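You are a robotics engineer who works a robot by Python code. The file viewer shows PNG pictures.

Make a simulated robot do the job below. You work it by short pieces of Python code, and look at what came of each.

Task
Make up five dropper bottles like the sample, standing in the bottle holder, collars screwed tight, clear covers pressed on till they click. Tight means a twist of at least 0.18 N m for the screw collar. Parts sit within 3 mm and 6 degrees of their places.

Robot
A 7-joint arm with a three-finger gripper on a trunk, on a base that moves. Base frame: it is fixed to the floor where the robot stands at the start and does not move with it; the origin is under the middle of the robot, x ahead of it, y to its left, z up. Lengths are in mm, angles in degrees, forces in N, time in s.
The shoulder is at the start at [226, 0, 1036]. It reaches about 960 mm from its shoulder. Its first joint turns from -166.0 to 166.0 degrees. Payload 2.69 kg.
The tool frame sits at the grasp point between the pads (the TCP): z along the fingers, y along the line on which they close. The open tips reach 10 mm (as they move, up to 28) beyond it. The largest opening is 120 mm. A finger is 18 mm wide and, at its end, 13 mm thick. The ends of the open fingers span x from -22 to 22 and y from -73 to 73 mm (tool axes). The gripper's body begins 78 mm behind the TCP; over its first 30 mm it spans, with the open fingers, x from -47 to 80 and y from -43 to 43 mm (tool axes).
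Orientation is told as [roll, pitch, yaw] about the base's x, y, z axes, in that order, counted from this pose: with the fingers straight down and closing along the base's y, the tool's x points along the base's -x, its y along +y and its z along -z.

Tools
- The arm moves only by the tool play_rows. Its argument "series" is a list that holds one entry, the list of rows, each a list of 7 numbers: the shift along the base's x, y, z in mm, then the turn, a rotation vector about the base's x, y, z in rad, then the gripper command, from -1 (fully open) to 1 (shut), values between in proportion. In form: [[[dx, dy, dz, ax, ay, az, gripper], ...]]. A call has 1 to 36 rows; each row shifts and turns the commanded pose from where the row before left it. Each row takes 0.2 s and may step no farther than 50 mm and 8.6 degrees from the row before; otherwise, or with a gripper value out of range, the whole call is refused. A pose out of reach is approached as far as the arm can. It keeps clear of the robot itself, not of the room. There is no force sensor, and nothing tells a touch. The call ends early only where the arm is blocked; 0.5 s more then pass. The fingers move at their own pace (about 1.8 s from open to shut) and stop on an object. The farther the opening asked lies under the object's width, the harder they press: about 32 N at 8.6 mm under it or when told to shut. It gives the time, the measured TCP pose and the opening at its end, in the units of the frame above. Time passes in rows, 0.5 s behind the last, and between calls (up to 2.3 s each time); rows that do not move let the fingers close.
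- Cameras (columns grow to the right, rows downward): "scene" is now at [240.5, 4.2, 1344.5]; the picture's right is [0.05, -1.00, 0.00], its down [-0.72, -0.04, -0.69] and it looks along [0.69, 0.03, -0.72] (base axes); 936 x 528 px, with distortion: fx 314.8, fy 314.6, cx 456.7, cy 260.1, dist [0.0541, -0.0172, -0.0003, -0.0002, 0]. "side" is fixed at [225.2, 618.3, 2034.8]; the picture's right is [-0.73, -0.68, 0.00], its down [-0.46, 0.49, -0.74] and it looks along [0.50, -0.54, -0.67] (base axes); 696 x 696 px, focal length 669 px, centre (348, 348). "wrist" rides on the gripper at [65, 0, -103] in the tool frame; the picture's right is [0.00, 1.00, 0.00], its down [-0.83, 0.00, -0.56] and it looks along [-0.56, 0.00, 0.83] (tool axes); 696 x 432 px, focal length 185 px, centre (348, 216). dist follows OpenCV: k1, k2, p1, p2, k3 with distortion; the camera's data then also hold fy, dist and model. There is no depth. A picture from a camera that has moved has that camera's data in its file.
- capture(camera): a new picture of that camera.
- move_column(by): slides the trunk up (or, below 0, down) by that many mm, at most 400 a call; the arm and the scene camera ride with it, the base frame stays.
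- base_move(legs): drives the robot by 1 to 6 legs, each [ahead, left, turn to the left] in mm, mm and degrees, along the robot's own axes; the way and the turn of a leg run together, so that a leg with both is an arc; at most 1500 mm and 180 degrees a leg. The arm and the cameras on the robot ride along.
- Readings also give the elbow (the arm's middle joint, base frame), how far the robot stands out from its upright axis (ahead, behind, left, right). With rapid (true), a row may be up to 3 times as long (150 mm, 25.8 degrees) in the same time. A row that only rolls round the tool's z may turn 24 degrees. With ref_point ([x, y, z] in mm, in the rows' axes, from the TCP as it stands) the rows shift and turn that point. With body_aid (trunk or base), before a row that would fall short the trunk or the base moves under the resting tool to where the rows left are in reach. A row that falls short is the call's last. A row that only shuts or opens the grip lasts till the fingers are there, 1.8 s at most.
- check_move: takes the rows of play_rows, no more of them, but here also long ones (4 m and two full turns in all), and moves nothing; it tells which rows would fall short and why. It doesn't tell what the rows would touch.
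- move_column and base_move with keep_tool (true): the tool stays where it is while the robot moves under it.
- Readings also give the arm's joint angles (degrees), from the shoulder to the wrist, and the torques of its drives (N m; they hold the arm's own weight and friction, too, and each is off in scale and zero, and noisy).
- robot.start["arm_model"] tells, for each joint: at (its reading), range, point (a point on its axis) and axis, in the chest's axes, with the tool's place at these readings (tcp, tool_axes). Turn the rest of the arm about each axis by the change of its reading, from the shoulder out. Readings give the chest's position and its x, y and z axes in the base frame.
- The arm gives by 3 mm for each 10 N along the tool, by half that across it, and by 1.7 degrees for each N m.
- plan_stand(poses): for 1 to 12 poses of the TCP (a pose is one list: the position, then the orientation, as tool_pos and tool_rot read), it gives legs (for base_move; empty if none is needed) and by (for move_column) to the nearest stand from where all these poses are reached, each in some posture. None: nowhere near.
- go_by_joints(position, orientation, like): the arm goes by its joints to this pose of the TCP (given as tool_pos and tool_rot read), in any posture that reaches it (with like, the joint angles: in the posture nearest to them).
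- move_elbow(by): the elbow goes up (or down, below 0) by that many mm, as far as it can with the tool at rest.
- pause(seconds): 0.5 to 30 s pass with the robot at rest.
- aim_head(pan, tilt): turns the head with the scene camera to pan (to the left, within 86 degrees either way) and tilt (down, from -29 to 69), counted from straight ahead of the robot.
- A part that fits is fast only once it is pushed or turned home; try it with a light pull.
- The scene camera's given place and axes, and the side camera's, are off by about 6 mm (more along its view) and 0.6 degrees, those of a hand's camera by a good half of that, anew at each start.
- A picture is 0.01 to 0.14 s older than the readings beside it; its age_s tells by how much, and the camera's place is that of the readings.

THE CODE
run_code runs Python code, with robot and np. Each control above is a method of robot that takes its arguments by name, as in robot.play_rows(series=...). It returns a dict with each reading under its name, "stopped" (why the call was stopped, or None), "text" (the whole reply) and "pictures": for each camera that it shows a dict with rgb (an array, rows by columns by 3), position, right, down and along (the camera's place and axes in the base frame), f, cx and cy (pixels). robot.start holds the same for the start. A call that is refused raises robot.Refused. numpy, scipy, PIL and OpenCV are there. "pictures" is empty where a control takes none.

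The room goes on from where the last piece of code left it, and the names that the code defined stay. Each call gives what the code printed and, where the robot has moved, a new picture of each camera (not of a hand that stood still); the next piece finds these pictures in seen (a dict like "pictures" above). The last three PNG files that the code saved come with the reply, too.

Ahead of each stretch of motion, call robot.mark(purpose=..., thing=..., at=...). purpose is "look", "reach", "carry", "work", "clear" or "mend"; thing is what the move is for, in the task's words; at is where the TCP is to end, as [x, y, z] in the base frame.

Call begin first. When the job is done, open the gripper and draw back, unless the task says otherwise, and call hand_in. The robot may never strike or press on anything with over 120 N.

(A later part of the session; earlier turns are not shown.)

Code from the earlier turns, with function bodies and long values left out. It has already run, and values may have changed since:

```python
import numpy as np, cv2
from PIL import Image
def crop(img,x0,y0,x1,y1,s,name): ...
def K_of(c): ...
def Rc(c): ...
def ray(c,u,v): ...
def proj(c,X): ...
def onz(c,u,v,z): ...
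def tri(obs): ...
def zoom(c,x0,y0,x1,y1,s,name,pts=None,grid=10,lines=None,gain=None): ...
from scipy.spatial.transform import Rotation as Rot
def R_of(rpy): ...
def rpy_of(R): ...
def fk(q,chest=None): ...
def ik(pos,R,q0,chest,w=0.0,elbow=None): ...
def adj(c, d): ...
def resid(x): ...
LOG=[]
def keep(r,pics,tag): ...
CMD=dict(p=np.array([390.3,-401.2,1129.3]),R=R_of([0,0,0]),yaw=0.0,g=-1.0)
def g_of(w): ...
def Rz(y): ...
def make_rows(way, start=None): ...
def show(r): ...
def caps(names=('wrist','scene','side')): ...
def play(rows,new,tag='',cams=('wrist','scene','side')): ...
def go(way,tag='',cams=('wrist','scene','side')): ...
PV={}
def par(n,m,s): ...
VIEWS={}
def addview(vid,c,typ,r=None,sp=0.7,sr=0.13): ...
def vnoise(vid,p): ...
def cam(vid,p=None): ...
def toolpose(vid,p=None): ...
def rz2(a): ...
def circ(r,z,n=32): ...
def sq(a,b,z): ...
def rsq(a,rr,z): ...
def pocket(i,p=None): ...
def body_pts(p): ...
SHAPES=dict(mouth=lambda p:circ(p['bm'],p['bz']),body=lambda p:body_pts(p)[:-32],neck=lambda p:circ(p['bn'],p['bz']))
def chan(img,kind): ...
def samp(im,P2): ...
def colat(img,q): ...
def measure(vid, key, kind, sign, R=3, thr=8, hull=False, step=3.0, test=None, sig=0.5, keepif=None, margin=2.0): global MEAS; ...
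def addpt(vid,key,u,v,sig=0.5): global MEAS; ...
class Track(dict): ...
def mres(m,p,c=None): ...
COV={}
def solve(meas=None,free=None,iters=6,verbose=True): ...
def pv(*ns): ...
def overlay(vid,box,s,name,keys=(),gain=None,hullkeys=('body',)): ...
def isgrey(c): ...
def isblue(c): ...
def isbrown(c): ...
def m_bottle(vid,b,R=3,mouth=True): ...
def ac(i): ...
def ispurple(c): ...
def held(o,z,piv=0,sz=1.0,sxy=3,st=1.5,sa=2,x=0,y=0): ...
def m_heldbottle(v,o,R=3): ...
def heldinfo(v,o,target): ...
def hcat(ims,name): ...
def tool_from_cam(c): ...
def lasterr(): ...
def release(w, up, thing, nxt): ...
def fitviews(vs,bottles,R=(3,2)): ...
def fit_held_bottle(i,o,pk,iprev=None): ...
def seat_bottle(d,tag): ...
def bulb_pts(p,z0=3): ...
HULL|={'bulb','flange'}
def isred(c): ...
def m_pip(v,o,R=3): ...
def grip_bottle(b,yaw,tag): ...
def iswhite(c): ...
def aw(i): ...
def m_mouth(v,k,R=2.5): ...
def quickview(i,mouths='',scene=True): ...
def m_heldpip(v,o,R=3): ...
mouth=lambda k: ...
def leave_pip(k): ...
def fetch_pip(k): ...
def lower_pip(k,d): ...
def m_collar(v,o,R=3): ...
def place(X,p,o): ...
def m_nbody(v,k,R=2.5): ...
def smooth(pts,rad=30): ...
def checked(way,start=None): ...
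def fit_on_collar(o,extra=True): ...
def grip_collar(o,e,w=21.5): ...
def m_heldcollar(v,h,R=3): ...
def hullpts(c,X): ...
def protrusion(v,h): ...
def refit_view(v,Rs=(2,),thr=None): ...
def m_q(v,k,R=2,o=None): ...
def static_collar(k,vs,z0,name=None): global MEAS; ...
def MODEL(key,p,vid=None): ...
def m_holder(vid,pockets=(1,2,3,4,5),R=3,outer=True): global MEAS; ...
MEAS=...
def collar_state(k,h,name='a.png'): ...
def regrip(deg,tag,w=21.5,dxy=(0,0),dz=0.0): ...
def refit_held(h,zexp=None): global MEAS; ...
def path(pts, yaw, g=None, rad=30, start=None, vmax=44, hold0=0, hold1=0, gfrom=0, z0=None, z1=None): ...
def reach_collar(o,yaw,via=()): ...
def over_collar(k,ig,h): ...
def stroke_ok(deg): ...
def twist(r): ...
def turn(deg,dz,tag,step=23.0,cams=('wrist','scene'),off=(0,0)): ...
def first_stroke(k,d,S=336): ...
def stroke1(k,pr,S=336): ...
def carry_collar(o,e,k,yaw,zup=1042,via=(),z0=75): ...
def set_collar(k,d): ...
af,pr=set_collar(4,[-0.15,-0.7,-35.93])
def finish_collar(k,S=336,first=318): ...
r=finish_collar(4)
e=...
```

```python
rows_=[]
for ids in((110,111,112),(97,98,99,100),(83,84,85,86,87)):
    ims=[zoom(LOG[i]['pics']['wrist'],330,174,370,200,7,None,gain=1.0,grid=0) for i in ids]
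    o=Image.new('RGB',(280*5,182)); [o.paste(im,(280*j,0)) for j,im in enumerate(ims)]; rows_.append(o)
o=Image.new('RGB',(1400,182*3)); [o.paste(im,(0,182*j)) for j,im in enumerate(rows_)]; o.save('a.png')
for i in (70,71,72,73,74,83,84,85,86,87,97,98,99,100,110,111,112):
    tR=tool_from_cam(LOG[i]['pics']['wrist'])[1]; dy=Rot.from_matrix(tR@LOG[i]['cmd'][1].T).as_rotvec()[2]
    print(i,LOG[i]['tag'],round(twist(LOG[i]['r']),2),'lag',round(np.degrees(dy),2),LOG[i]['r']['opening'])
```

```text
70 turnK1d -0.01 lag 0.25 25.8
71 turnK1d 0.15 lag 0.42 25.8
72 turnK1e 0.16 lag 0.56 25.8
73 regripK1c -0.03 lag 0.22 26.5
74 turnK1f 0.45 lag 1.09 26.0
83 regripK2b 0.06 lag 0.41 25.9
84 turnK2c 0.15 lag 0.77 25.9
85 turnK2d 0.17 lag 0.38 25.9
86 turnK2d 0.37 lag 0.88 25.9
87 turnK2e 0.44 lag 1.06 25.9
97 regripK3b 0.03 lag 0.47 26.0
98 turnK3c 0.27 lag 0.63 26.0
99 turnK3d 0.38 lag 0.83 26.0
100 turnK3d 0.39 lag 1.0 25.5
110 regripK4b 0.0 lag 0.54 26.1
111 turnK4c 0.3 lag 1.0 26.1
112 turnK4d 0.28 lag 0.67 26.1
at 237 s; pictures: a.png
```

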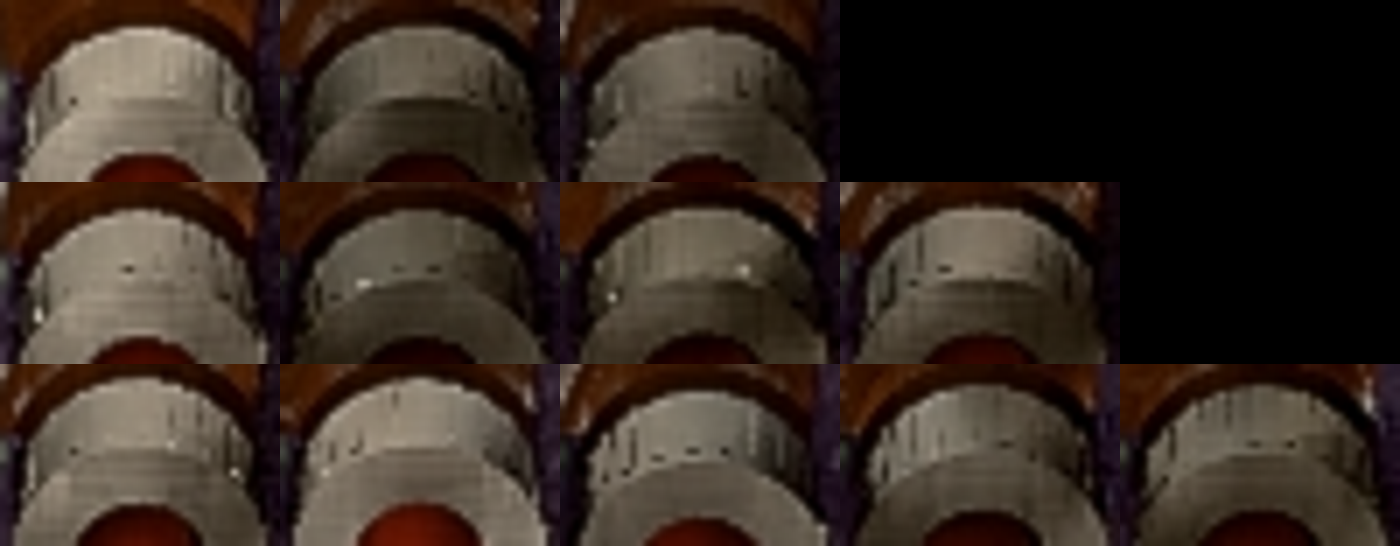

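```python
for s_ in(16,14,12,10):
    if 'every row is in reach' in robot.check_move(series=[[[0,0,0,0,0,float(np.radians(-s_)),CMD['g']]]])['text']: break
print(s_)
r=turn(s_,0,'turnK4e',cams=('wrist',)); print('twist',round(twist(r),2))
hcat([zoom(LOG[i]['pics']['wrist'],330,174,370,200,7,None,gain=1.0,grid=0) for i in(111,112,113)],'a.png')
```

```text
16
# 113 turnK4e 1 rows
t 237.7 pos [638.2, -129.6, 985.2] rot [-0.2, -0.3, -81.1] open 26.1 stopped None
  cmd [ 638.  -129.5  984.2] -82.0 err [ 0.2 -0.1  1. ] q [-57.6, 93.0, 52.8, 140.2, 57.6, 109.9, 171.7] tq [-0.02, 11.89, -5.2, -4.21, 0.52, 0.57, 0.11] elb [603.8, 202.7, 1078.4] trunk 0.0
  cam-err [-0.51  0.42 -0.38] rpy [ -0.3   -0.28 -81.09]
twist 0.26
at 238 s; pictures: scene, wrist, side, a.png
```

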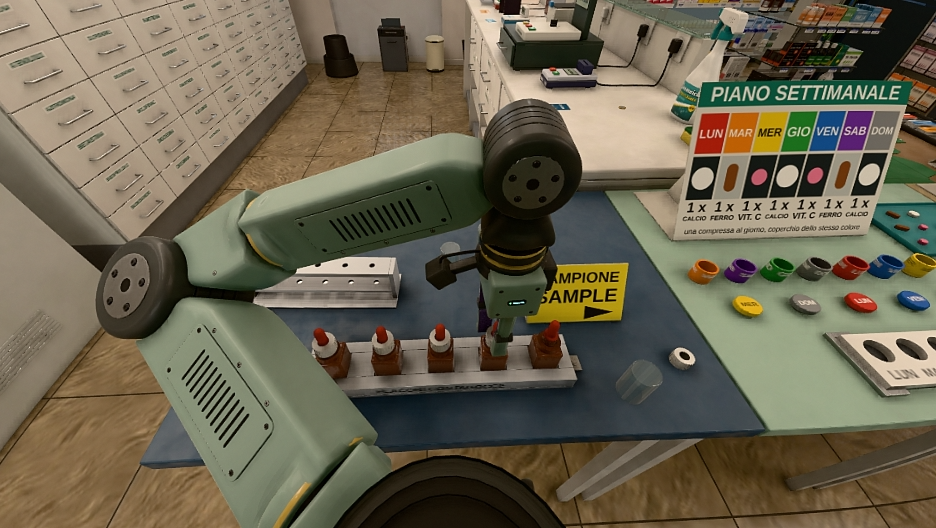

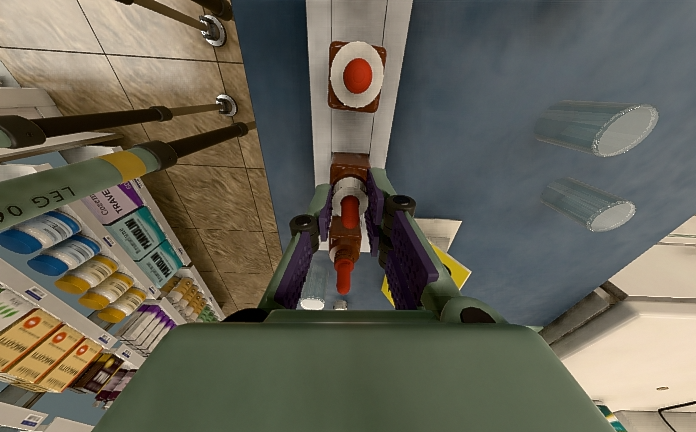

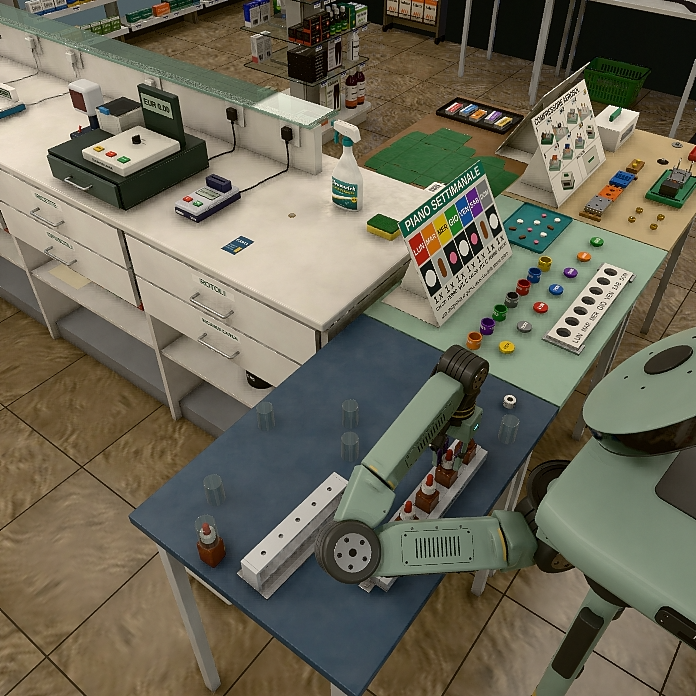

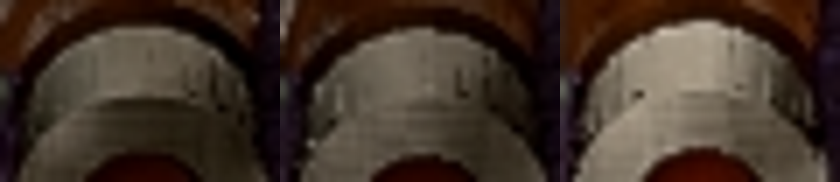

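```python
e=reach_collar('KE',90,via=[[642,-170,1040]])
```

```text
# 114 relKE 3 rows
t 239.2 pos [636.7, -130.1, 1030.1] rot [0.3, 0.1, -81.1] open 43.9 stopped None
  cmd [ 638.  -129.5 1030. ] -82.0 err [-1.3 -0.6  0.1] q [-56.8, 98.3, 46.9, 135.2, 51.5, 112.1, 171.8] tq [-0.3, 12.94, -5.93, -4.98, -0.08, 0.06, -0.09] elb [605.0, 196.1, 1108.5] trunk 0.0
  cam-err [-0.37  1.38 -0.44] rpy [ 1.800e-01  4.000e-02 -8.128e+01]
23 rows: every row is in reach
# 115 aboveKE 23 rows
t 244.1 pos [666.8, -418.9, 937.9] rot [0.0, 0.0, 90.5] open 43.9 stopped None
  cmd [ 667.4 -418.7  938. ] 90.0 err [-0.6 -0.2 -0.1] q [-9.4, 108.6, 80.7, 113.3, 69.3, 90.9, -15.9] tq [-0.7, 14.38, -9.37, -3.36, 0.08, 0.08, -0.07] elb [730.2, -62.9, 1155.4] trunk 0.0
  cam-err [0.2  1.36 1.09] rpy [ 5.000e-02 -1.700e-01  9.047e+01]
  tool-cmd [0.64 1.61 0.52]
at 244 s; pictures: scene, wrist, side, a.png
```

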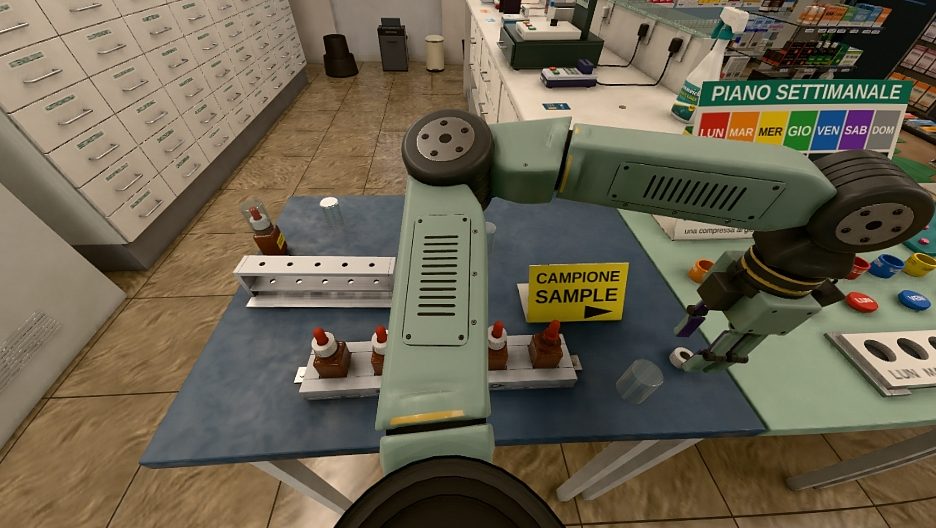

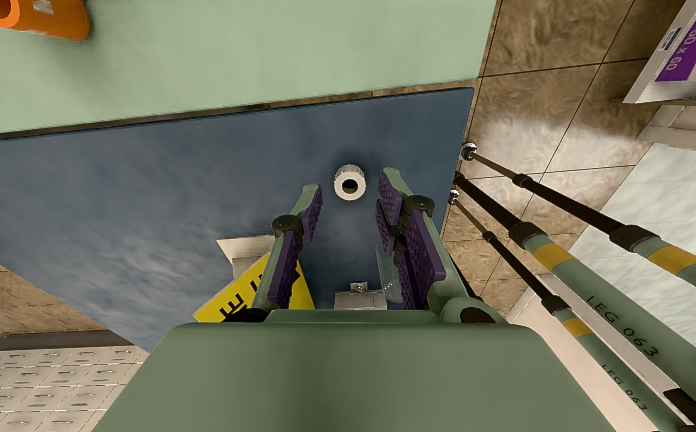

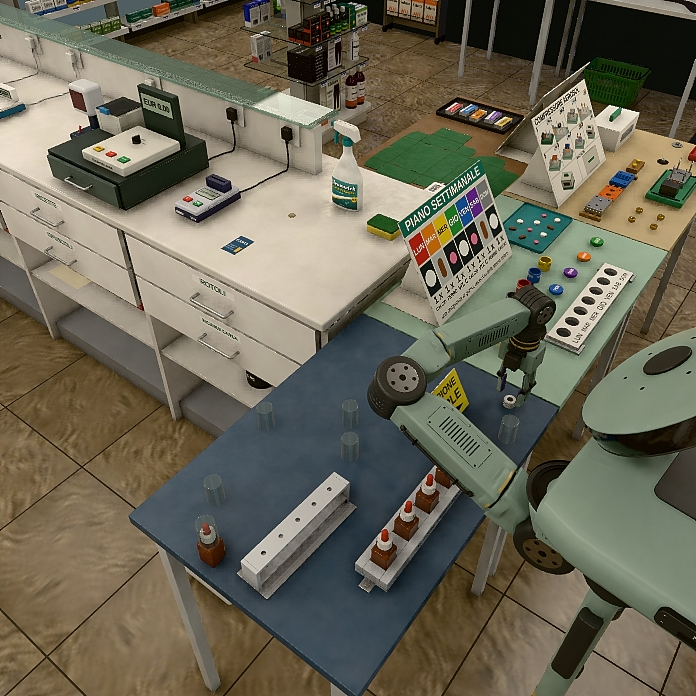

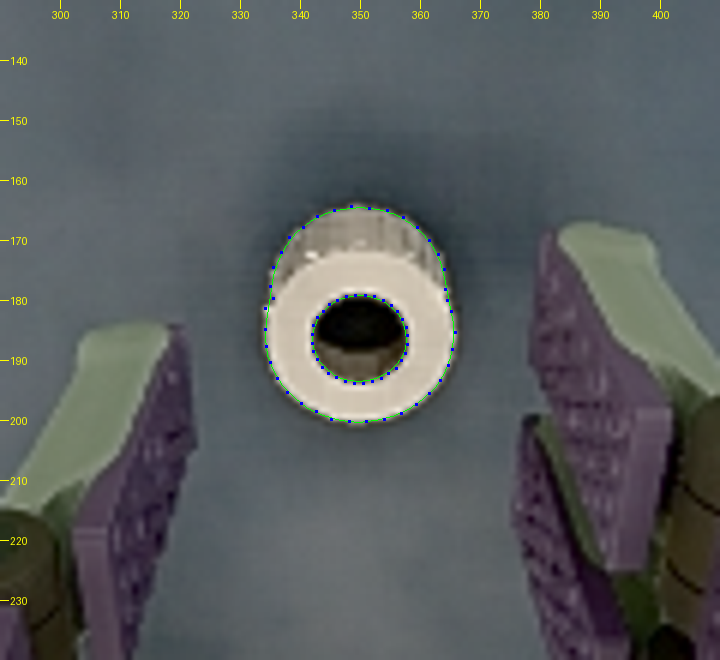

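```python
d=carry_collar('KE',e,5,257,z0=70)
```

```text
# 116 gripKE 3 rows
t 245.8 pos [667.3, -419.2, 912.8] rot [0.0, 0.0, 90.5] open 26.0 stopped None
  cmd [ 666.9 -419.1  910.3] 90.0 err [ 0.4 -0.1  2.5] q [-9.1, 107.0, 83.5, 114.6, 71.8, 88.7, -16.6] tq [-0.41, 15.16, -9.35, -3.09, -0.11, 0.14, -0.16] elb [734.0, -62.1, 1145.9] trunk 0.0
  cam-err [ 0.15 -0.29  2.11] rpy [ 0.1  -0.13 90.47]
23 rows: every row is in reach
# 117 overK5 23 rows
t 250.8 pos [647.0, -203.4, 1031.9] rot [0.0, 0.0, -102.7] open 26.0 stopped None
  cmd [ 644.6 -204.1 1032. ] 257.0 err [ 2.4  0.7 -0.1] q [-54.1, 116.6, 56.3, 130.7, 48.2, 94.7, -163.8] tq [0.75, 10.69, -6.28, -6.61, -0.1, 0.21, -0.13] elb [597.8, 148.5, 1215.3] trunk 0.0
  cam-err [0.44 0.53 0.27] rpy [ 5.0000e-02 -1.5000e-01 -1.0267e+02]
HK5x=-0.27(0.24)  HK5y=0.62(0.12)  HK5z=-32.00(0.44)  HK5u=0.25(0.73)  HK5v=-0.27(0.57)
  tool-cmd [1.27 1.43 0.12]
w117_0=0.83(0.19)  w117_1=0.90(0.24)  w117_2=-0.15(0.37)
base [ 646.64 -202.7  1000.12] tilt dx,dy deg [-0.23  0.46] yaw -102.71 target-base [ -1.6   -0.23 -35.57]
at 251 s; pictures: scene, wrist, side, a.png
```

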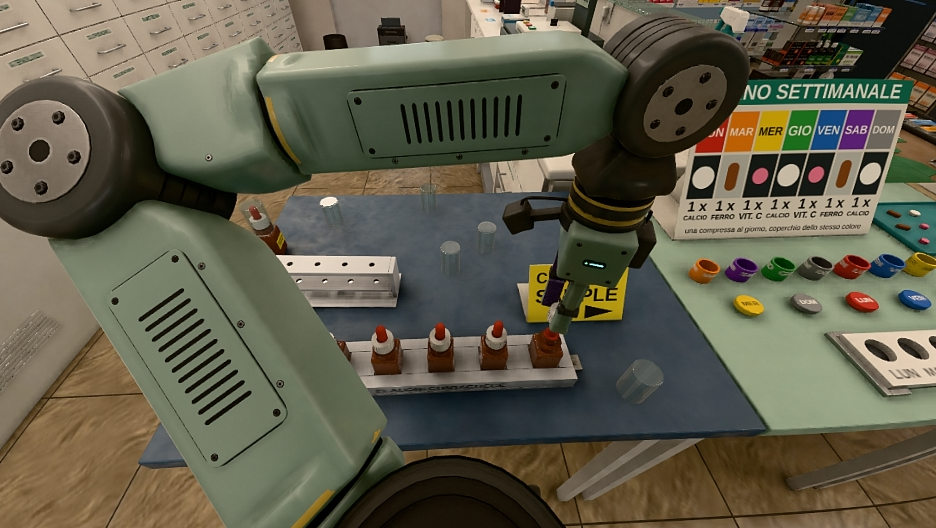

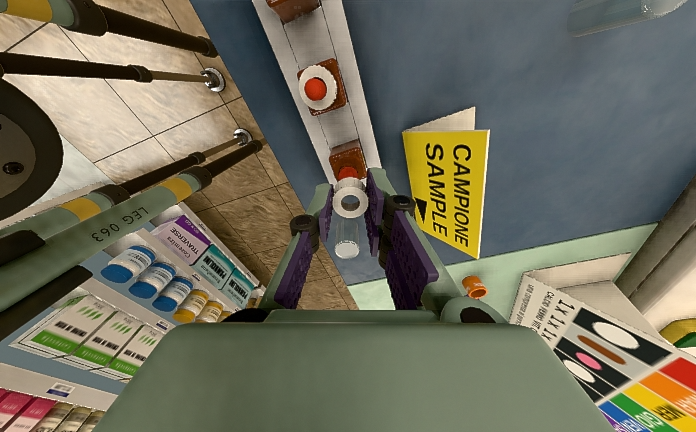

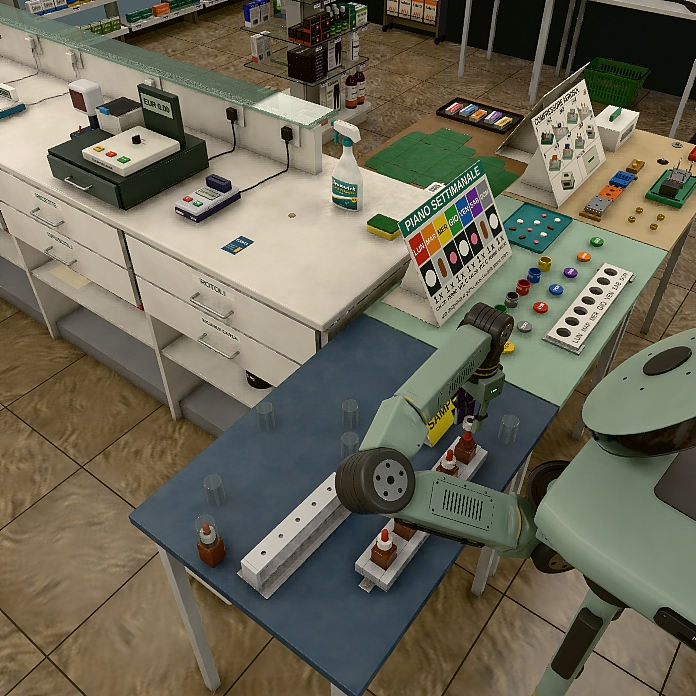

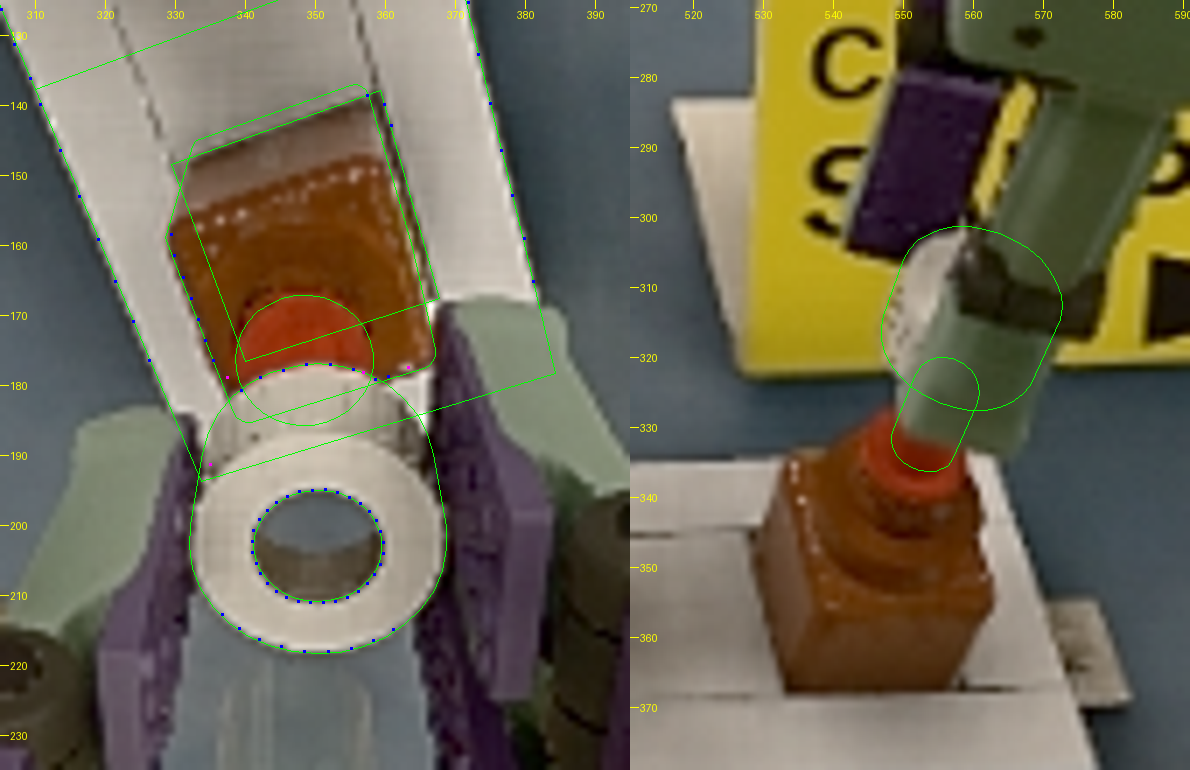

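```python
af,pr=set_collar(5,[-1.4,-0.1,-35.57])
assert 8<af<11.2
stroke1(5,pr)
r=finish_collar(5)
```

```text
# 118 nearK5 3 rows
t 251.7 pos [642.8, -203.1, 1000.3] rot [-0.2, -0.1, -102.2] open 26.0 stopped None
  cmd [ 643.2 -204.2 1001.4] 257.0 err [-0.4  1.1 -1.1] q [-53.6, 114.8, 60.0, 134.4, 51.7, 91.8, -165.8] tq [-0.32, 10.19, -7.38, -5.46, 0.06, 0.11, -0.21] elb [607.0, 155.7, 1203.9] trunk 0.0
  cam-err [-0.22  0.39 -1.14] rpy [-9.0000e-02 -8.0000e-02 -1.0216e+02]
  tool-cmd [ 1.02  1.36 -1.12] sd z 0.33
  collar above final 15.67 xy off [-0.13  0.13]
   w118 collar bottom below mouth -3.38 -> above final 15.08 n 10 res 0.23
# 119 onK5 3 rows
t 252.5 pos [644.4, -204.7, 996.3] rot [-0.1, -0.1, -102.2] open 26.0 stopped None
  cmd [ 643.4 -204.3  994.3] 257.0 err [ 1.  -0.4  2. ] q [-53.6, 114.7, 60.7, 134.9, 52.4, 91.2, -166.0] tq [-0.59, 10.11, -5.71, -4.38, -0.18, -0.03, -0.17] elb [607.7, 157.0, 1201.9] trunk 0.0
  cam-err [-0.34  0.03  0.83] rpy [-8.0000e-02 -8.0000e-02 -1.0227e+02]
  tool-cmd [1.3  1.34 1.  ] sd z 0.32
  collar above final 10.62 xy off [ 0.27 -0.  ]
   w119 collar bottom below mouth 3.61 -> above final 8.09 n 10 res 0.25
  stroke 336 every row is in reach
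# 120 turnK5a 15 rows
t 255.9 pos [644.8, -203.3, 992.8] rot [0.3, -0.2, -78.4] open 26.0 stopped None
  cmd [ 643.4 -204.5  992. ] -79.0 err [1.4 1.2 0.8] q [-44.8, 100.3, 56.7, 135.4, 58.5, 104.5, 160.8] tq [0.39, 13.15, -6.08, -3.49, -0.3, 0.29, -0.14] elb [657.2, 142.5, 1119.9] trunk 0.0
  cam-err [0.64 0.07 0.25] rpy [  0.17  -0.19 -78.45]
  tool-cmd [ 1.33  1.05 -0.22] sd z 0.35
  collar above final 7.1 xy off [ 0.44 -0.27]
   w120 collar bottom below mouth 7.16 -> above final 4.54 n 10 res 0.26
  sank 3.5437075661935715
# 121 regripK5a 17 rows
t 260.9 pos [644.8, -203.8, 990.1] rot [0.1, -0.1, -102.3] open 26.0 stopped None
  cmd [ 644.6 -203.9  991. ] 257.0 err [ 0.2  0.1 -0.9] q [-54.5, 115.7, 61.6, 135.4, 52.5, 89.5, -165.0] tq [-0.39, 10.32, -6.29, -5.51, 0.03, 0.16, -0.11] elb [601.5, 161.4, 1205.5] trunk 0.0
  cam-err [ 0.53 -0.55  0.91] rpy [ 7.0000e-02 -1.5000e-01 -1.0236e+02]
HK5x=0.10(0.30)  HK5y=0.46(0.12)  HK5z=-31.19(0.59)
# 122 turnK5b 15 rows
t 264.5 pos [644.9, -203.3, 988.3] rot [-0.1, -0.1, -78.6] open 26.0 stopped None
  cmd [ 644.6 -204.   987.7] -79.0 err [0.3 0.7 0.6] q [-44.3, 98.9, 57.2, 135.8, 59.5, 105.1, 160.4] tq [0.31, 12.05, -7.15, -4.41, -0.16, 0.24, -0.13] elb [664.3, 139.3, 1112.7] trunk 0.0
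  cam-err [ 0.29  1.35 -0.64] rpy [ 7.000e-02 -1.100e-01 -7.862e+01]
   twist 0.02
# 123 regripK5b 17 rows
t 269.0 pos [645.1, -202.5, 988.1] rot [0.0, 0.1, -102.4] open 26.4 stopped None
  cmd [ 645.4 -203.9  987.7] 257.0 err [-0.3  1.4  0.4] q [-54.4, 115.6, 62.0, 135.5, 52.8, 89.4, -164.9] tq [-0.19, 10.21, -6.47, -5.69, -0.1, 0.13, -0.12] elb [601.9, 155.1, 1207.7] trunk 0.0
  cam-err [-1.16  1.44 -0.32] rpy [-2.0000e-02  5.0000e-02 -1.0234e+02]
HK5x=0.78(0.30)  HK5y=0.06(0.12)  HK5z=-31.22(0.59)
# 124 turnK5c 14 rows
t 272.3 pos [645.5, -203.7, 985.8] rot [0.0, 0.0, -60.1] open 25.8 stopped None
  cmd [ 645.2 -204.   984.9] -61.0 err [0.3 0.3 0.9] q [-47.3, 103.5, 59.1, 136.0, 58.1, 100.3, 144.7] tq [-0.81, 11.71, -6.36, -3.37, -0.15, 0.61, 0.16] elb [644.1, 150.2, 1140.1] trunk 0.0
  cam-err [-0.45 -0.03  0.66] rpy [ 2.e-02 -1.e-01 -6.e+01]
   twist 0.31 at 990
# 125 turnK5d 1 rows
t 273.0 pos [645.5, -203.8, 985.5] rot [0.1, -0.3, -78.0] open 25.7 stopped None
  cmd [ 645.2 -204.   984.9] -79.0 err [0.3 0.2 0.6] q [-44.8, 99.3, 57.6, 136.0, 59.5, 104.3, 160.2] tq [-0.47, 12.22, -6.18, -3.33, -0.3, 1.1, 0.16] elb [664.8, 142.7, 1108.6] trunk 0.0
  cam-err [-1.32  0.12  0.27] rpy [ 7.000e-02 -2.900e-01 -7.809e+01]
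   twist 0.31 at 1008
  tool-cmd [-0.04  0.71  0.05] sd z 0.33
  collar above final 1.05 xy off [ 0.39 -1.25]
   w125 collar bottom below mouth 11.61 -> above final 0.09 n 10 res 0.35
at 273 s; pictures: scene, wrist, side, b.png
```

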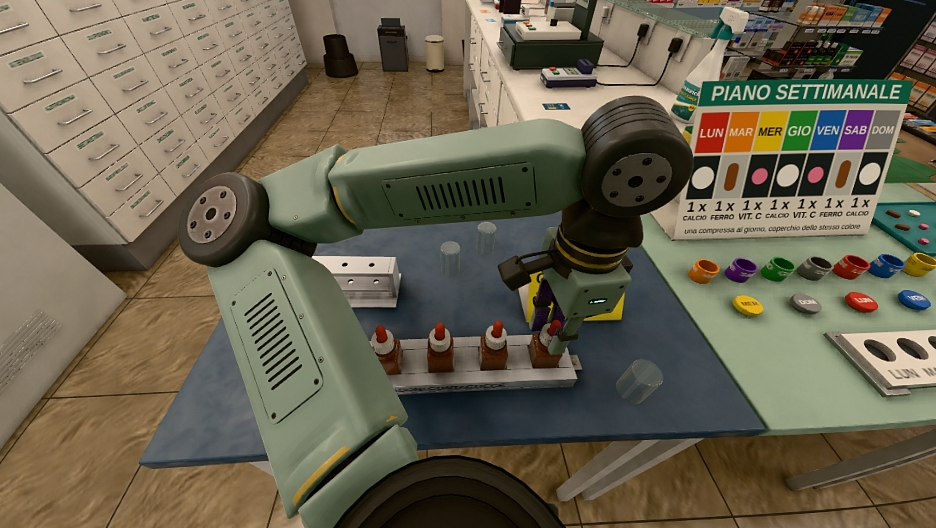

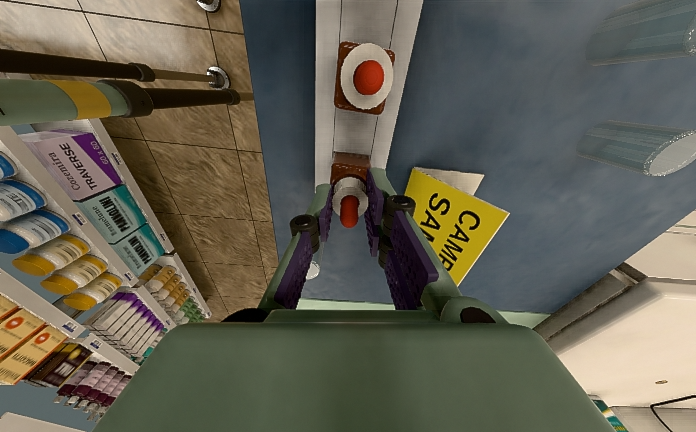

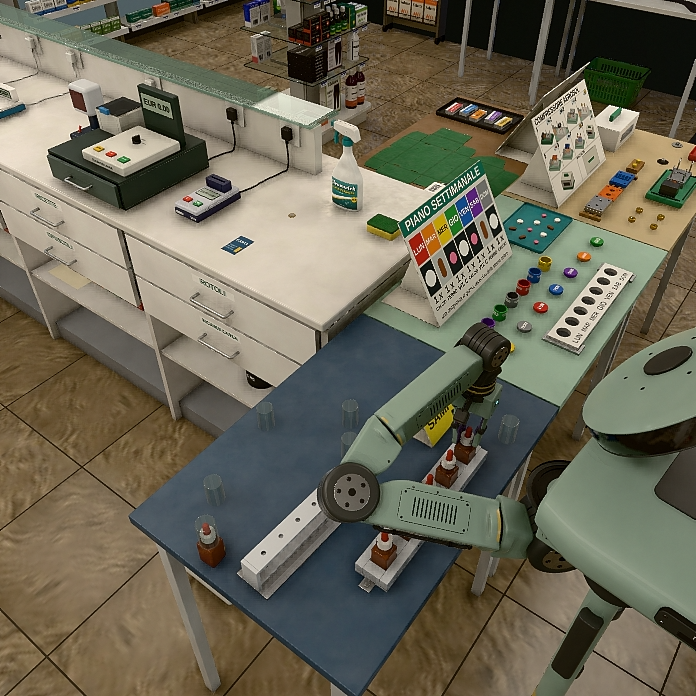

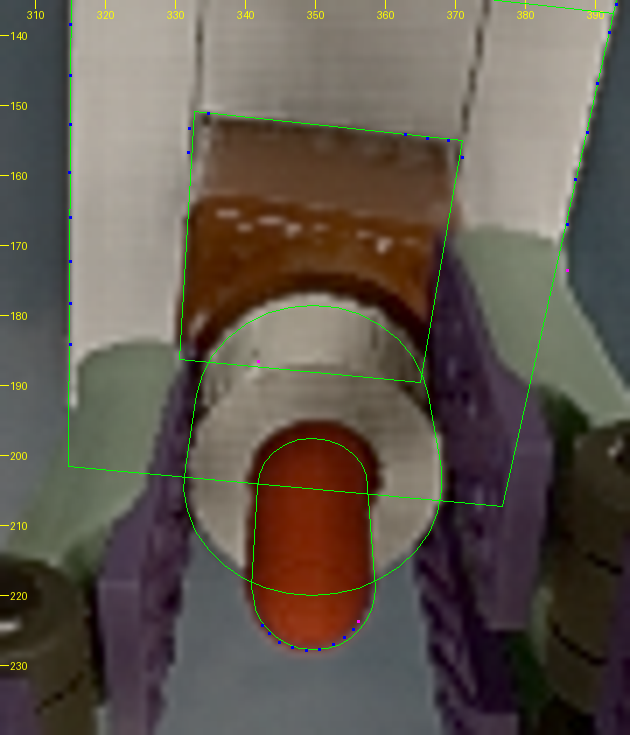

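```python
for n,m,s in (('vr',17.5,2),('vh',57,4),('sr',15.5,2),('sh',68,3)): par(n,m,s)
SHAPES['vbody']=lambda p:np.vstack([circ(p['vr'],0,48),circ(p['vr'],p['vh'],48)]); HULL.add('vbody')
SHAPES['vtop']=lambda p:circ(p['vr'],p['vh'],48)
SHAPES['shoulder']=lambda p:np.vstack([circ(p['sr'],p['bh']),circ(p['sr'],p['sh'])]); HULL.add('shoulder')
cs=cam('s0')
for o,(u,v) in dict(V1=(212.3,481.7),V2=(264.5,407.5),V3=(350,438.2),V4=(350,405.2)).items():
    X=onz(cs,u,v,935); par(o+'x',X[0],10);par(o+'y',X[1],10); print(o,np.round(X,1))
X=onz(cam('c4'),647,375,935); par('V5x',X[0],10);par('V5y',X[1],10); print(np.round(X,1))
def m_cover(v,o,R=3,thr=2.5):
    return measure(v,('vbody',o),'red',1,R=R,thr=thr,hull=True,step=2.5,test=lambda ci,co:isblue(co) and ci[0]>co[0]+2 and ci.max()-ci.min()<30,sig=0.6)
for i in(91,104,107,113,117): 
    if f'w{i}' not in VIEWS: aw(i); m_holder(f'w{i}',R=2)
VV={'s0':'1234','c4':'145','c58':'2345','w4':'34','w10':'34','w16':'23','w34':'1','w36':'345','w41':'234','w46':'234','w51':'13','w56':'1','w91':'34','w104':'34','w107':'34','w113':'34','w76':'1','w0':'5','w1':'5','w30':'5','w54':'1','w49':'12','w44':'12'}
for R_ in(4,3,2):
    for v,s_ in VV.items():
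        for k in s_: m_cover(v,'V'+k,R_)
    solve([m for m in MEAS if m['key'][0]=='vbody'],free={'vr','vh'}|{f'V{k}{a}' for k in '12345' for a in 'xy'},iters=4)
pv('vr','vh')
for k in '12345': pv(f'V{k}x',f'V{k}y')
hcat([overlay('w10',(360,10,510,190),5,None,gain=0.75),overlay('w113',(525,90,670,245),5,None,gain=0.75)],'a.png')
par('SVx',PV['SKx'],0.3);par('SVy',PV['SKy'],0.3);par('SVz',PV['bh'],3)
overlay('w76',(55,130,295,300),6,'b.png',gain=0.75,keys=[('vbody','SV'),('vtop','SV'),('shoulder','SB'),('kbody','SK'),('body','SB')]);
```

```text
V1 [959.6 215.5 935. ]
V2 [1032.5   12.1  935. ]
V3 [836.2 -53.3 935. ]
V4 [ 900.1 -122.1  935. ]
[ 611.9 -325.4  935. ]
n 1743 median 0.365 >1px 304 step 0.059
n 1767 median 0.318 >1px 222 step 0.023
n 1728 median 0.303 >1px 165 step 0.028
vr=18.71(0.04)  vh=56.69(0.10)
V1x=959.34(0.11)  V1y=215.13(0.09)
V2x=1032.40(0.20)  V2y=11.67(0.14)
V3x=836.10(0.10)  V3y=-53.40(0.06)
V4x=899.61(0.11)  V4y=-121.99(0.07)
V5x=616.00(0.11)  V5y=-327.96(0.10)
at 273 s; pictures: a.png, b.png
```

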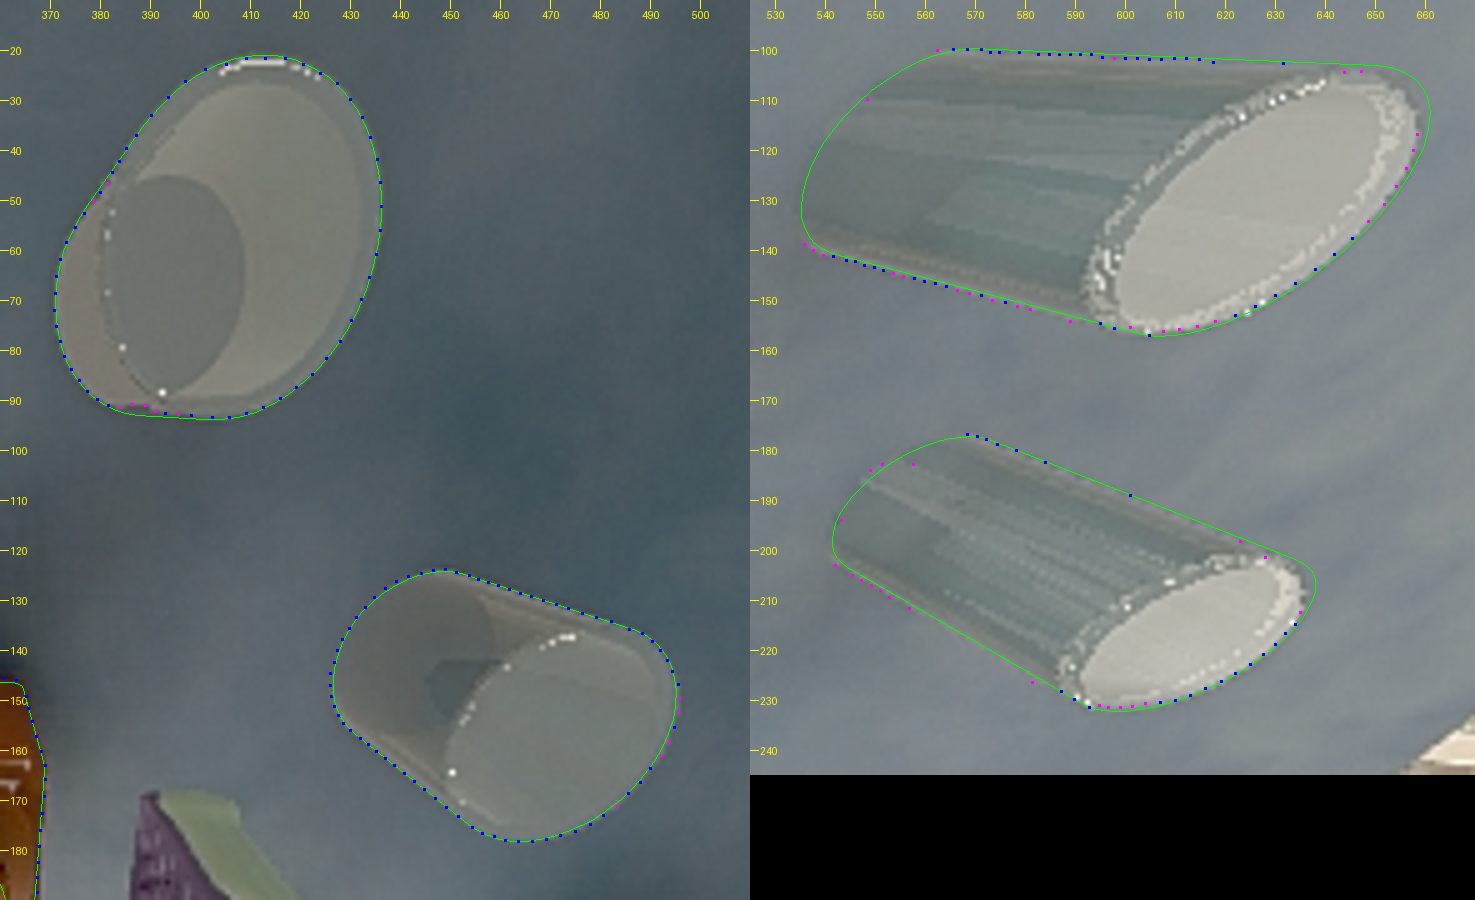

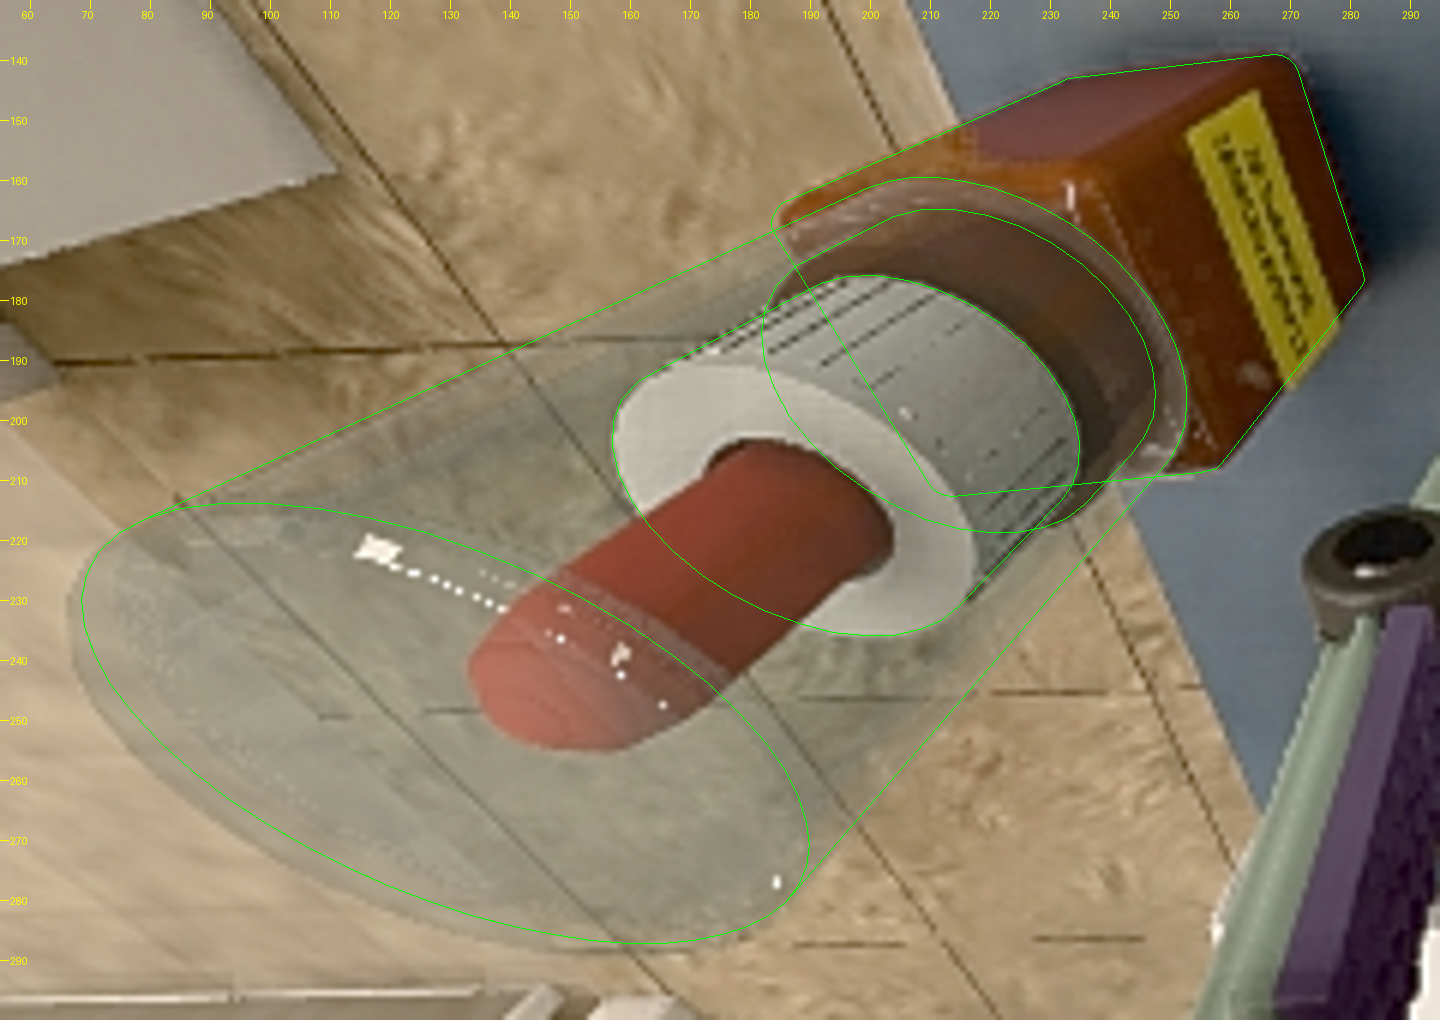

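```python
x,y,z=CMD['p']
robot.mark(purpose="clear",thing="screw collar",at=[x,y,1030])
go([([x,y,z],None,g_of(44),1),([x,y,z+20],None,g_of(56),1),([x,y,1030],None,None,1)],'relK5'); lasterr()
BIAS=np.array([0.3,1.0,0])
def fit_on_cover(o):
    i=len(LOG)-1; v=aw(i)
    for R_ in(4,2.5):
        m_cover(v,o,R_); m_holder(v,R=2.5)
        solve([m for m in MEAS if m['vid']==v],free={f'{v}_{j}' for j in range(6)},iters=3,verbose=False)
    e=toolpose(v)[0]-CMD['p']; print('  tool-cmd',np.round(e,2),[len(m['I']) for m in MEAS if m['vid']==v and m['key'][0]=='vbody'])
    overlay(v,(290,130,410,240),6,'a.png',gain=0.75); return e
def reach_cover(o,yaw,via=()):
    kx,ky=PV[o+'x']-BIAS[0],PV[o+'y']-BIAS[1]
    robot.mark(purpose="reach",thing="clear cover",at=[kx,ky,928])
    x,y,z=CMD['p']; u=np.array([kx-x,ky-y]); u/=np.linalg.norm(u)
    way=path(list(via)+[[x+45*u[0],y+45*u[1],z+3],[kx-25*u[0],ky-25*u[1],1000],[kx,ky,970]],yaw,g_of(56),rad=25,z1=15)
    assert checked(way)
    go(way,'above'+o); lasterr()
    return fit_on_cover(o)
e=reach_cover('V5',-76)
```

```text
# 126 relK5 3 rows
t 274.5 pos [645.2, -201.9, 1028.9] rot [0.1, -0.3, -78.0] open 56.3 stopped None
  cmd [ 645.2 -204.  1030. ] -79.0 err [ 0.   2.1 -1.1] q [-44.2, 103.0, 52.5, 131.4, 54.2, 107.0, 161.1] tq [0.56, 13.0, -6.5, -4.97, -0.12, 0.21, -0.14] elb [658.8, 138.2, 1138.8] trunk 0.0
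  cam-err [-0.1   0.71 -0.85] rpy [ 7.000e-02 -3.100e-01 -7.798e+01]
5 rows: every row is in reach
# 127 aboveV5 5 rows
t 276.0 pos [615.7, -327.8, 970.0] rot [0.1, 0.1, -75.5] open 56.3 stopped None
  cmd [ 615.7 -329.   970. ] -76.0 err [-0.   1.2  0. ] q [-23.0, 108.5, 68.3, 129.2, 62.1, 94.1, 144.8] tq [-0.51, 12.29, -8.36, -4.11, 0.07, 0.06, -0.16] elb [711.7, 18.2, 1163.2] trunk 0.0
  cam-err [ 1.04 -0.16 -0.56] rpy [ 6.000e-02  5.000e-02 -7.551e+01]
  tool-cmd [ 1.5   1.27 -0.2 ] [64]
at 276 s; pictures: scene, wrist, side, a.png
```

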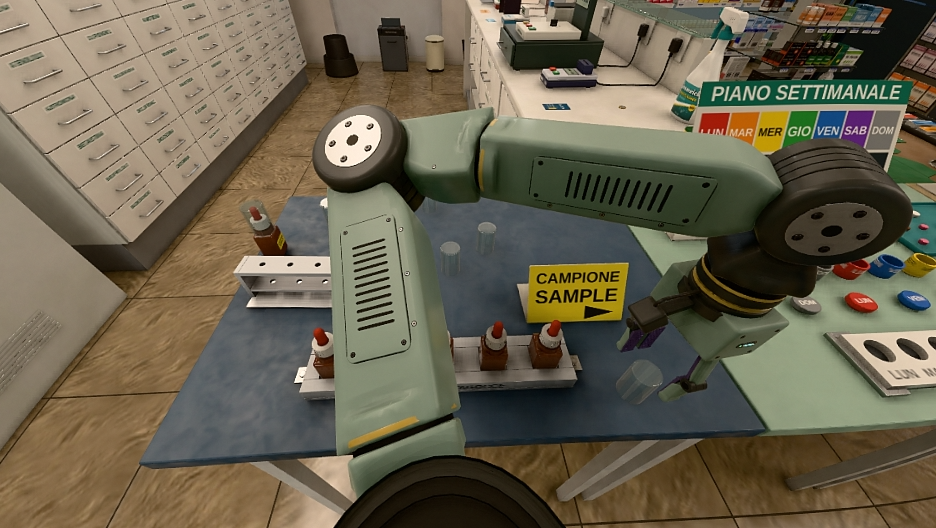

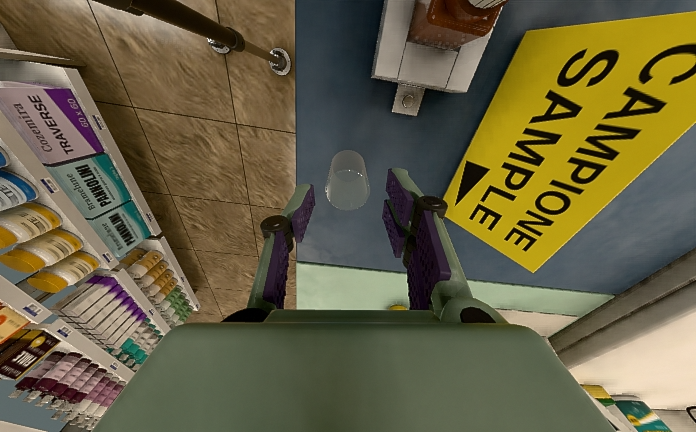

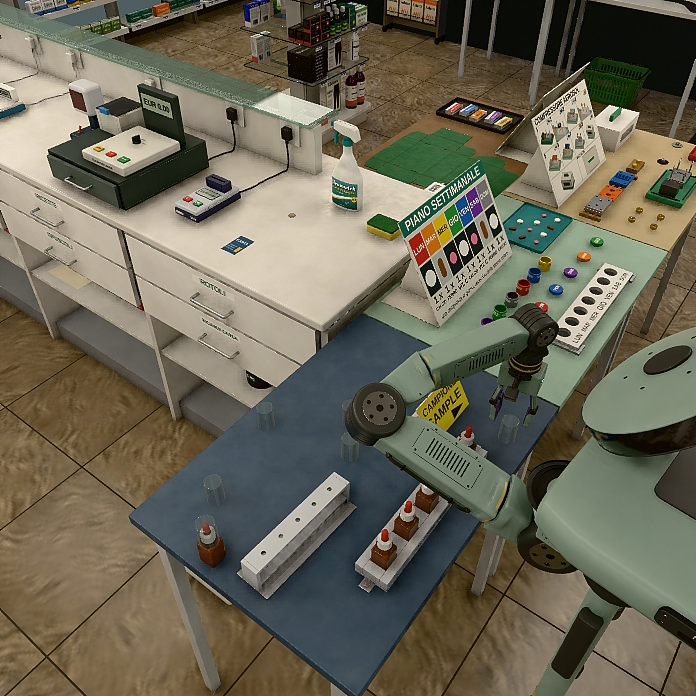

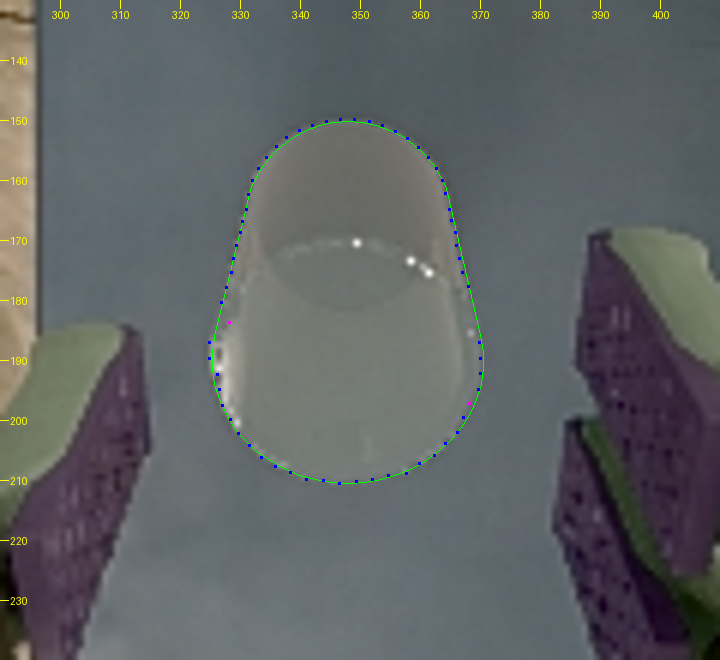

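```python
def fit_static(k,vs,verbose=True):
    # collar k as it stands, and the bottle under it
    global MEAS
    o=f'T{k}'; q=pocket(k); par(o+'x',q[0],1.2);par(o+'y',q[1],1.2);par(o+'z',PV['nz']+69.6,0.4)
    MEAS=[m for m in MEAS if m['key'][-1]!=o]
    for R_ in(3,2):
        for v in vs:
            measure(v,('kbody',o),'blue',1,R=R_,thr=8,hull=True,step=1.5,test=lambda ci,co:ci.min()>60 and (isblue(co) or isbrown(co)))
        solve([m for m in MEAS if m['key'][-1]==o],free={o+a for a in 'xyz'},iters=3,verbose=False)
    if verbose: print(o,'above base',round(PV[o+'z']-PV['nz'],2),'off pocket',round(PV[o+'x']-q[0],2),round(PV[o+'y']-q[1],2),'sd',round(COV[o+'x'],2),[(m['vid'],len(m['I']),round(np.abs(mres(m,PV)).mean(),2)) for m in MEAS if m['key'][-1]==o])
def prep(i):
    vs=[]
    if 'wrist' in LOG[i]['pics']: vs.append(f'w{i}' if f'w{i}' in VIEWS else aw(i))
    if 'scene' in LOG[i]['pics']: vs.append(f'c{i}' if f'c{i}' in VIEWS else ac(i))
    for R_ in(3,2):
        for u in vs: m_holder(u,R=R_)
        solve([m for m in MEAS if m['vid'] in vs],free={f'{u}_{j}' for j in range(6) for u in vs},iters=3,verbose=False)
    return vs
def m_heldcover(v,h,R=3):
    return measure(v,('vbody',h),'red',1,R=R,thr=2.5,hull=True,step=2,test=lambda ci,co:isblue(co) and ci[0]>co[0]+2,sig=0.6,keepif=lambda X,q,n:abs(n[1])>0.25 or q[1]<168)
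def seat(k): return np.array([PV[f'T{k}x'],PV[f'T{k}y'],PV['zt']+PV['nz']+PV['bh']])
def carry_cover(o,e,k,yaw,via=None):
    kx,ky=PV[o+'x']-e[0],PV[o+'y']-e[1]; zg=927.5
    go([([kx,ky,945],None,g_of(50),1),([kx,ky,zg],None,None,1),([kx,ky,zg],None,g_of(25),1)],'grip'+o,cams=('wrist',)); lasterr()
    assert 33<LOG[-1]['r']['opening']<40
    ig=len(LOG)-1; h=f'HV{k}'; vg=aw(ig); held(h,PV['zt']-zg-np.clip(e[2],-1,1)*0.5,piv=25,sz=0.7,st=0.7,sxy=2)
    for R_ in(3,2):
        m_heldcover(vg,h,R_); solve([m for m in MEAS if m['key'][-1]==h],free={h+a for a in 'xyzuv'},iters=3,verbose=False)
    pv(*[h+a for a in 'xyzuv'])
    px,py,_=seat(k)-rz2(yaw)@np.array([PV[h+'x'],PV[h+'y'],0])-[0.3,0.9,0]
    robot.mark(purpose="carry",thing="clear cover",at=[px,py,990])
    u=np.array([px-kx,py-ky]); u/=np.linalg.norm(u)
    way=path((via or [[kx,ky,1030],[kx+40*u[0],ky+40*u[1],1062]])+[[px-25*u[0],py-25*u[1],1062],[px,py,1052]],yaw,None,rad=25,z0=40,z1=10)
    assert checked(way)
    go(way,f'overV{k}'); lasterr()
    i=len(LOG)-1; v,c_=prep(i); print('  tool-cmd',np.round(toolpose(v)[0]-CMD['p'],2))
    A=heldinfo(v,h,seat(k)); c=cam(c_); q=proj(c,mouth(k))[0]
    hcat([overlay(vg,(310,145,390,255),6,None,gain=0.75),overlay(v,(310,135,390,255),6,None,gain=0.75,keys=[('vbody',h),('kbody',f'T{k}')]),zoom(c,q[0]-40,q[1]-75,q[0]+50,q[1]+45,6,None,lines=[hullpts(c,MODEL(('vbody',h),PV,v)),hullpts(c,MODEL(('kbody',f'T{k}'),PV,v))],gain=0.75)],'a.png')
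    return seat(k)-A[0]
vs=prep(126)+prep(127); fit_static(5,['w126','c127','w127'])
d=carry_cover('V5',e,5,-76)
```

```text
T5 above base 69.58 off pocket -0.06 0.41 sd 0.13 [('w126', 21, np.float64(0.26)), ('c127', 22, np.float64(0.18)), ('w127', 10, np.float64(0.29))]
# 128 gripV5 3 rows
t 277.7 pos [615.0, -329.0, 926.8] rot [0.1, 0.1, -75.5] open 36.4 stopped None
  cmd [ 614.5 -329.2  927.5] -76.0 err [ 0.5  0.2 -0.7] q [-22.5, 106.0, 74.1, 132.5, 67.7, 90.6, 143.2] tq [-0.28, 12.95, -7.92, -3.81, -0.07, 0.15, -0.16] elb [720.9, 17.4, 1146.8] trunk 0.0
  cam-err [ 0.3  -0.21 -2.12] rpy [ 1.100e-01  1.000e-02 -7.546e+01]
HV5x=-0.72(0.37)  HV5y=0.51(0.24)  HV5z=-48.44(0.53)  HV5u=-0.02(0.48)  HV5v=0.87(0.56)
7 rows: every row is in reach
# 129 overV5 7 rows
t 279.5 pos [645.8, -204.0, 1050.8] rot [0.1, 0.1, -75.6] open 36.4 stopped None
  cmd [ 645.2 -204.7 1052. ] -76.0 err [ 0.6  0.7 -1.2] q [-42.0, 103.5, 49.7, 128.3, 52.3, 110.4, 157.2] tq [0.06, 13.2, -6.34, -5.07, -0.05, 0.28, -0.18] elb [663.3, 128.0, 1140.6] trunk 0.0
  cam-err [-0.8  -0.25 -0.8 ] rpy [  0.1   -0.09 -75.41]
  tool-cmd [-0.05  0.79 -0.97]
base [ 645.45 -202.71 1002.6 ] tilt dx,dy deg [ 0.1  -0.81] yaw -75.43 target-base [  0.35  -0.24 -61.8 ]
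at 280 s; pictures: scene, wrist, side, a.png
```

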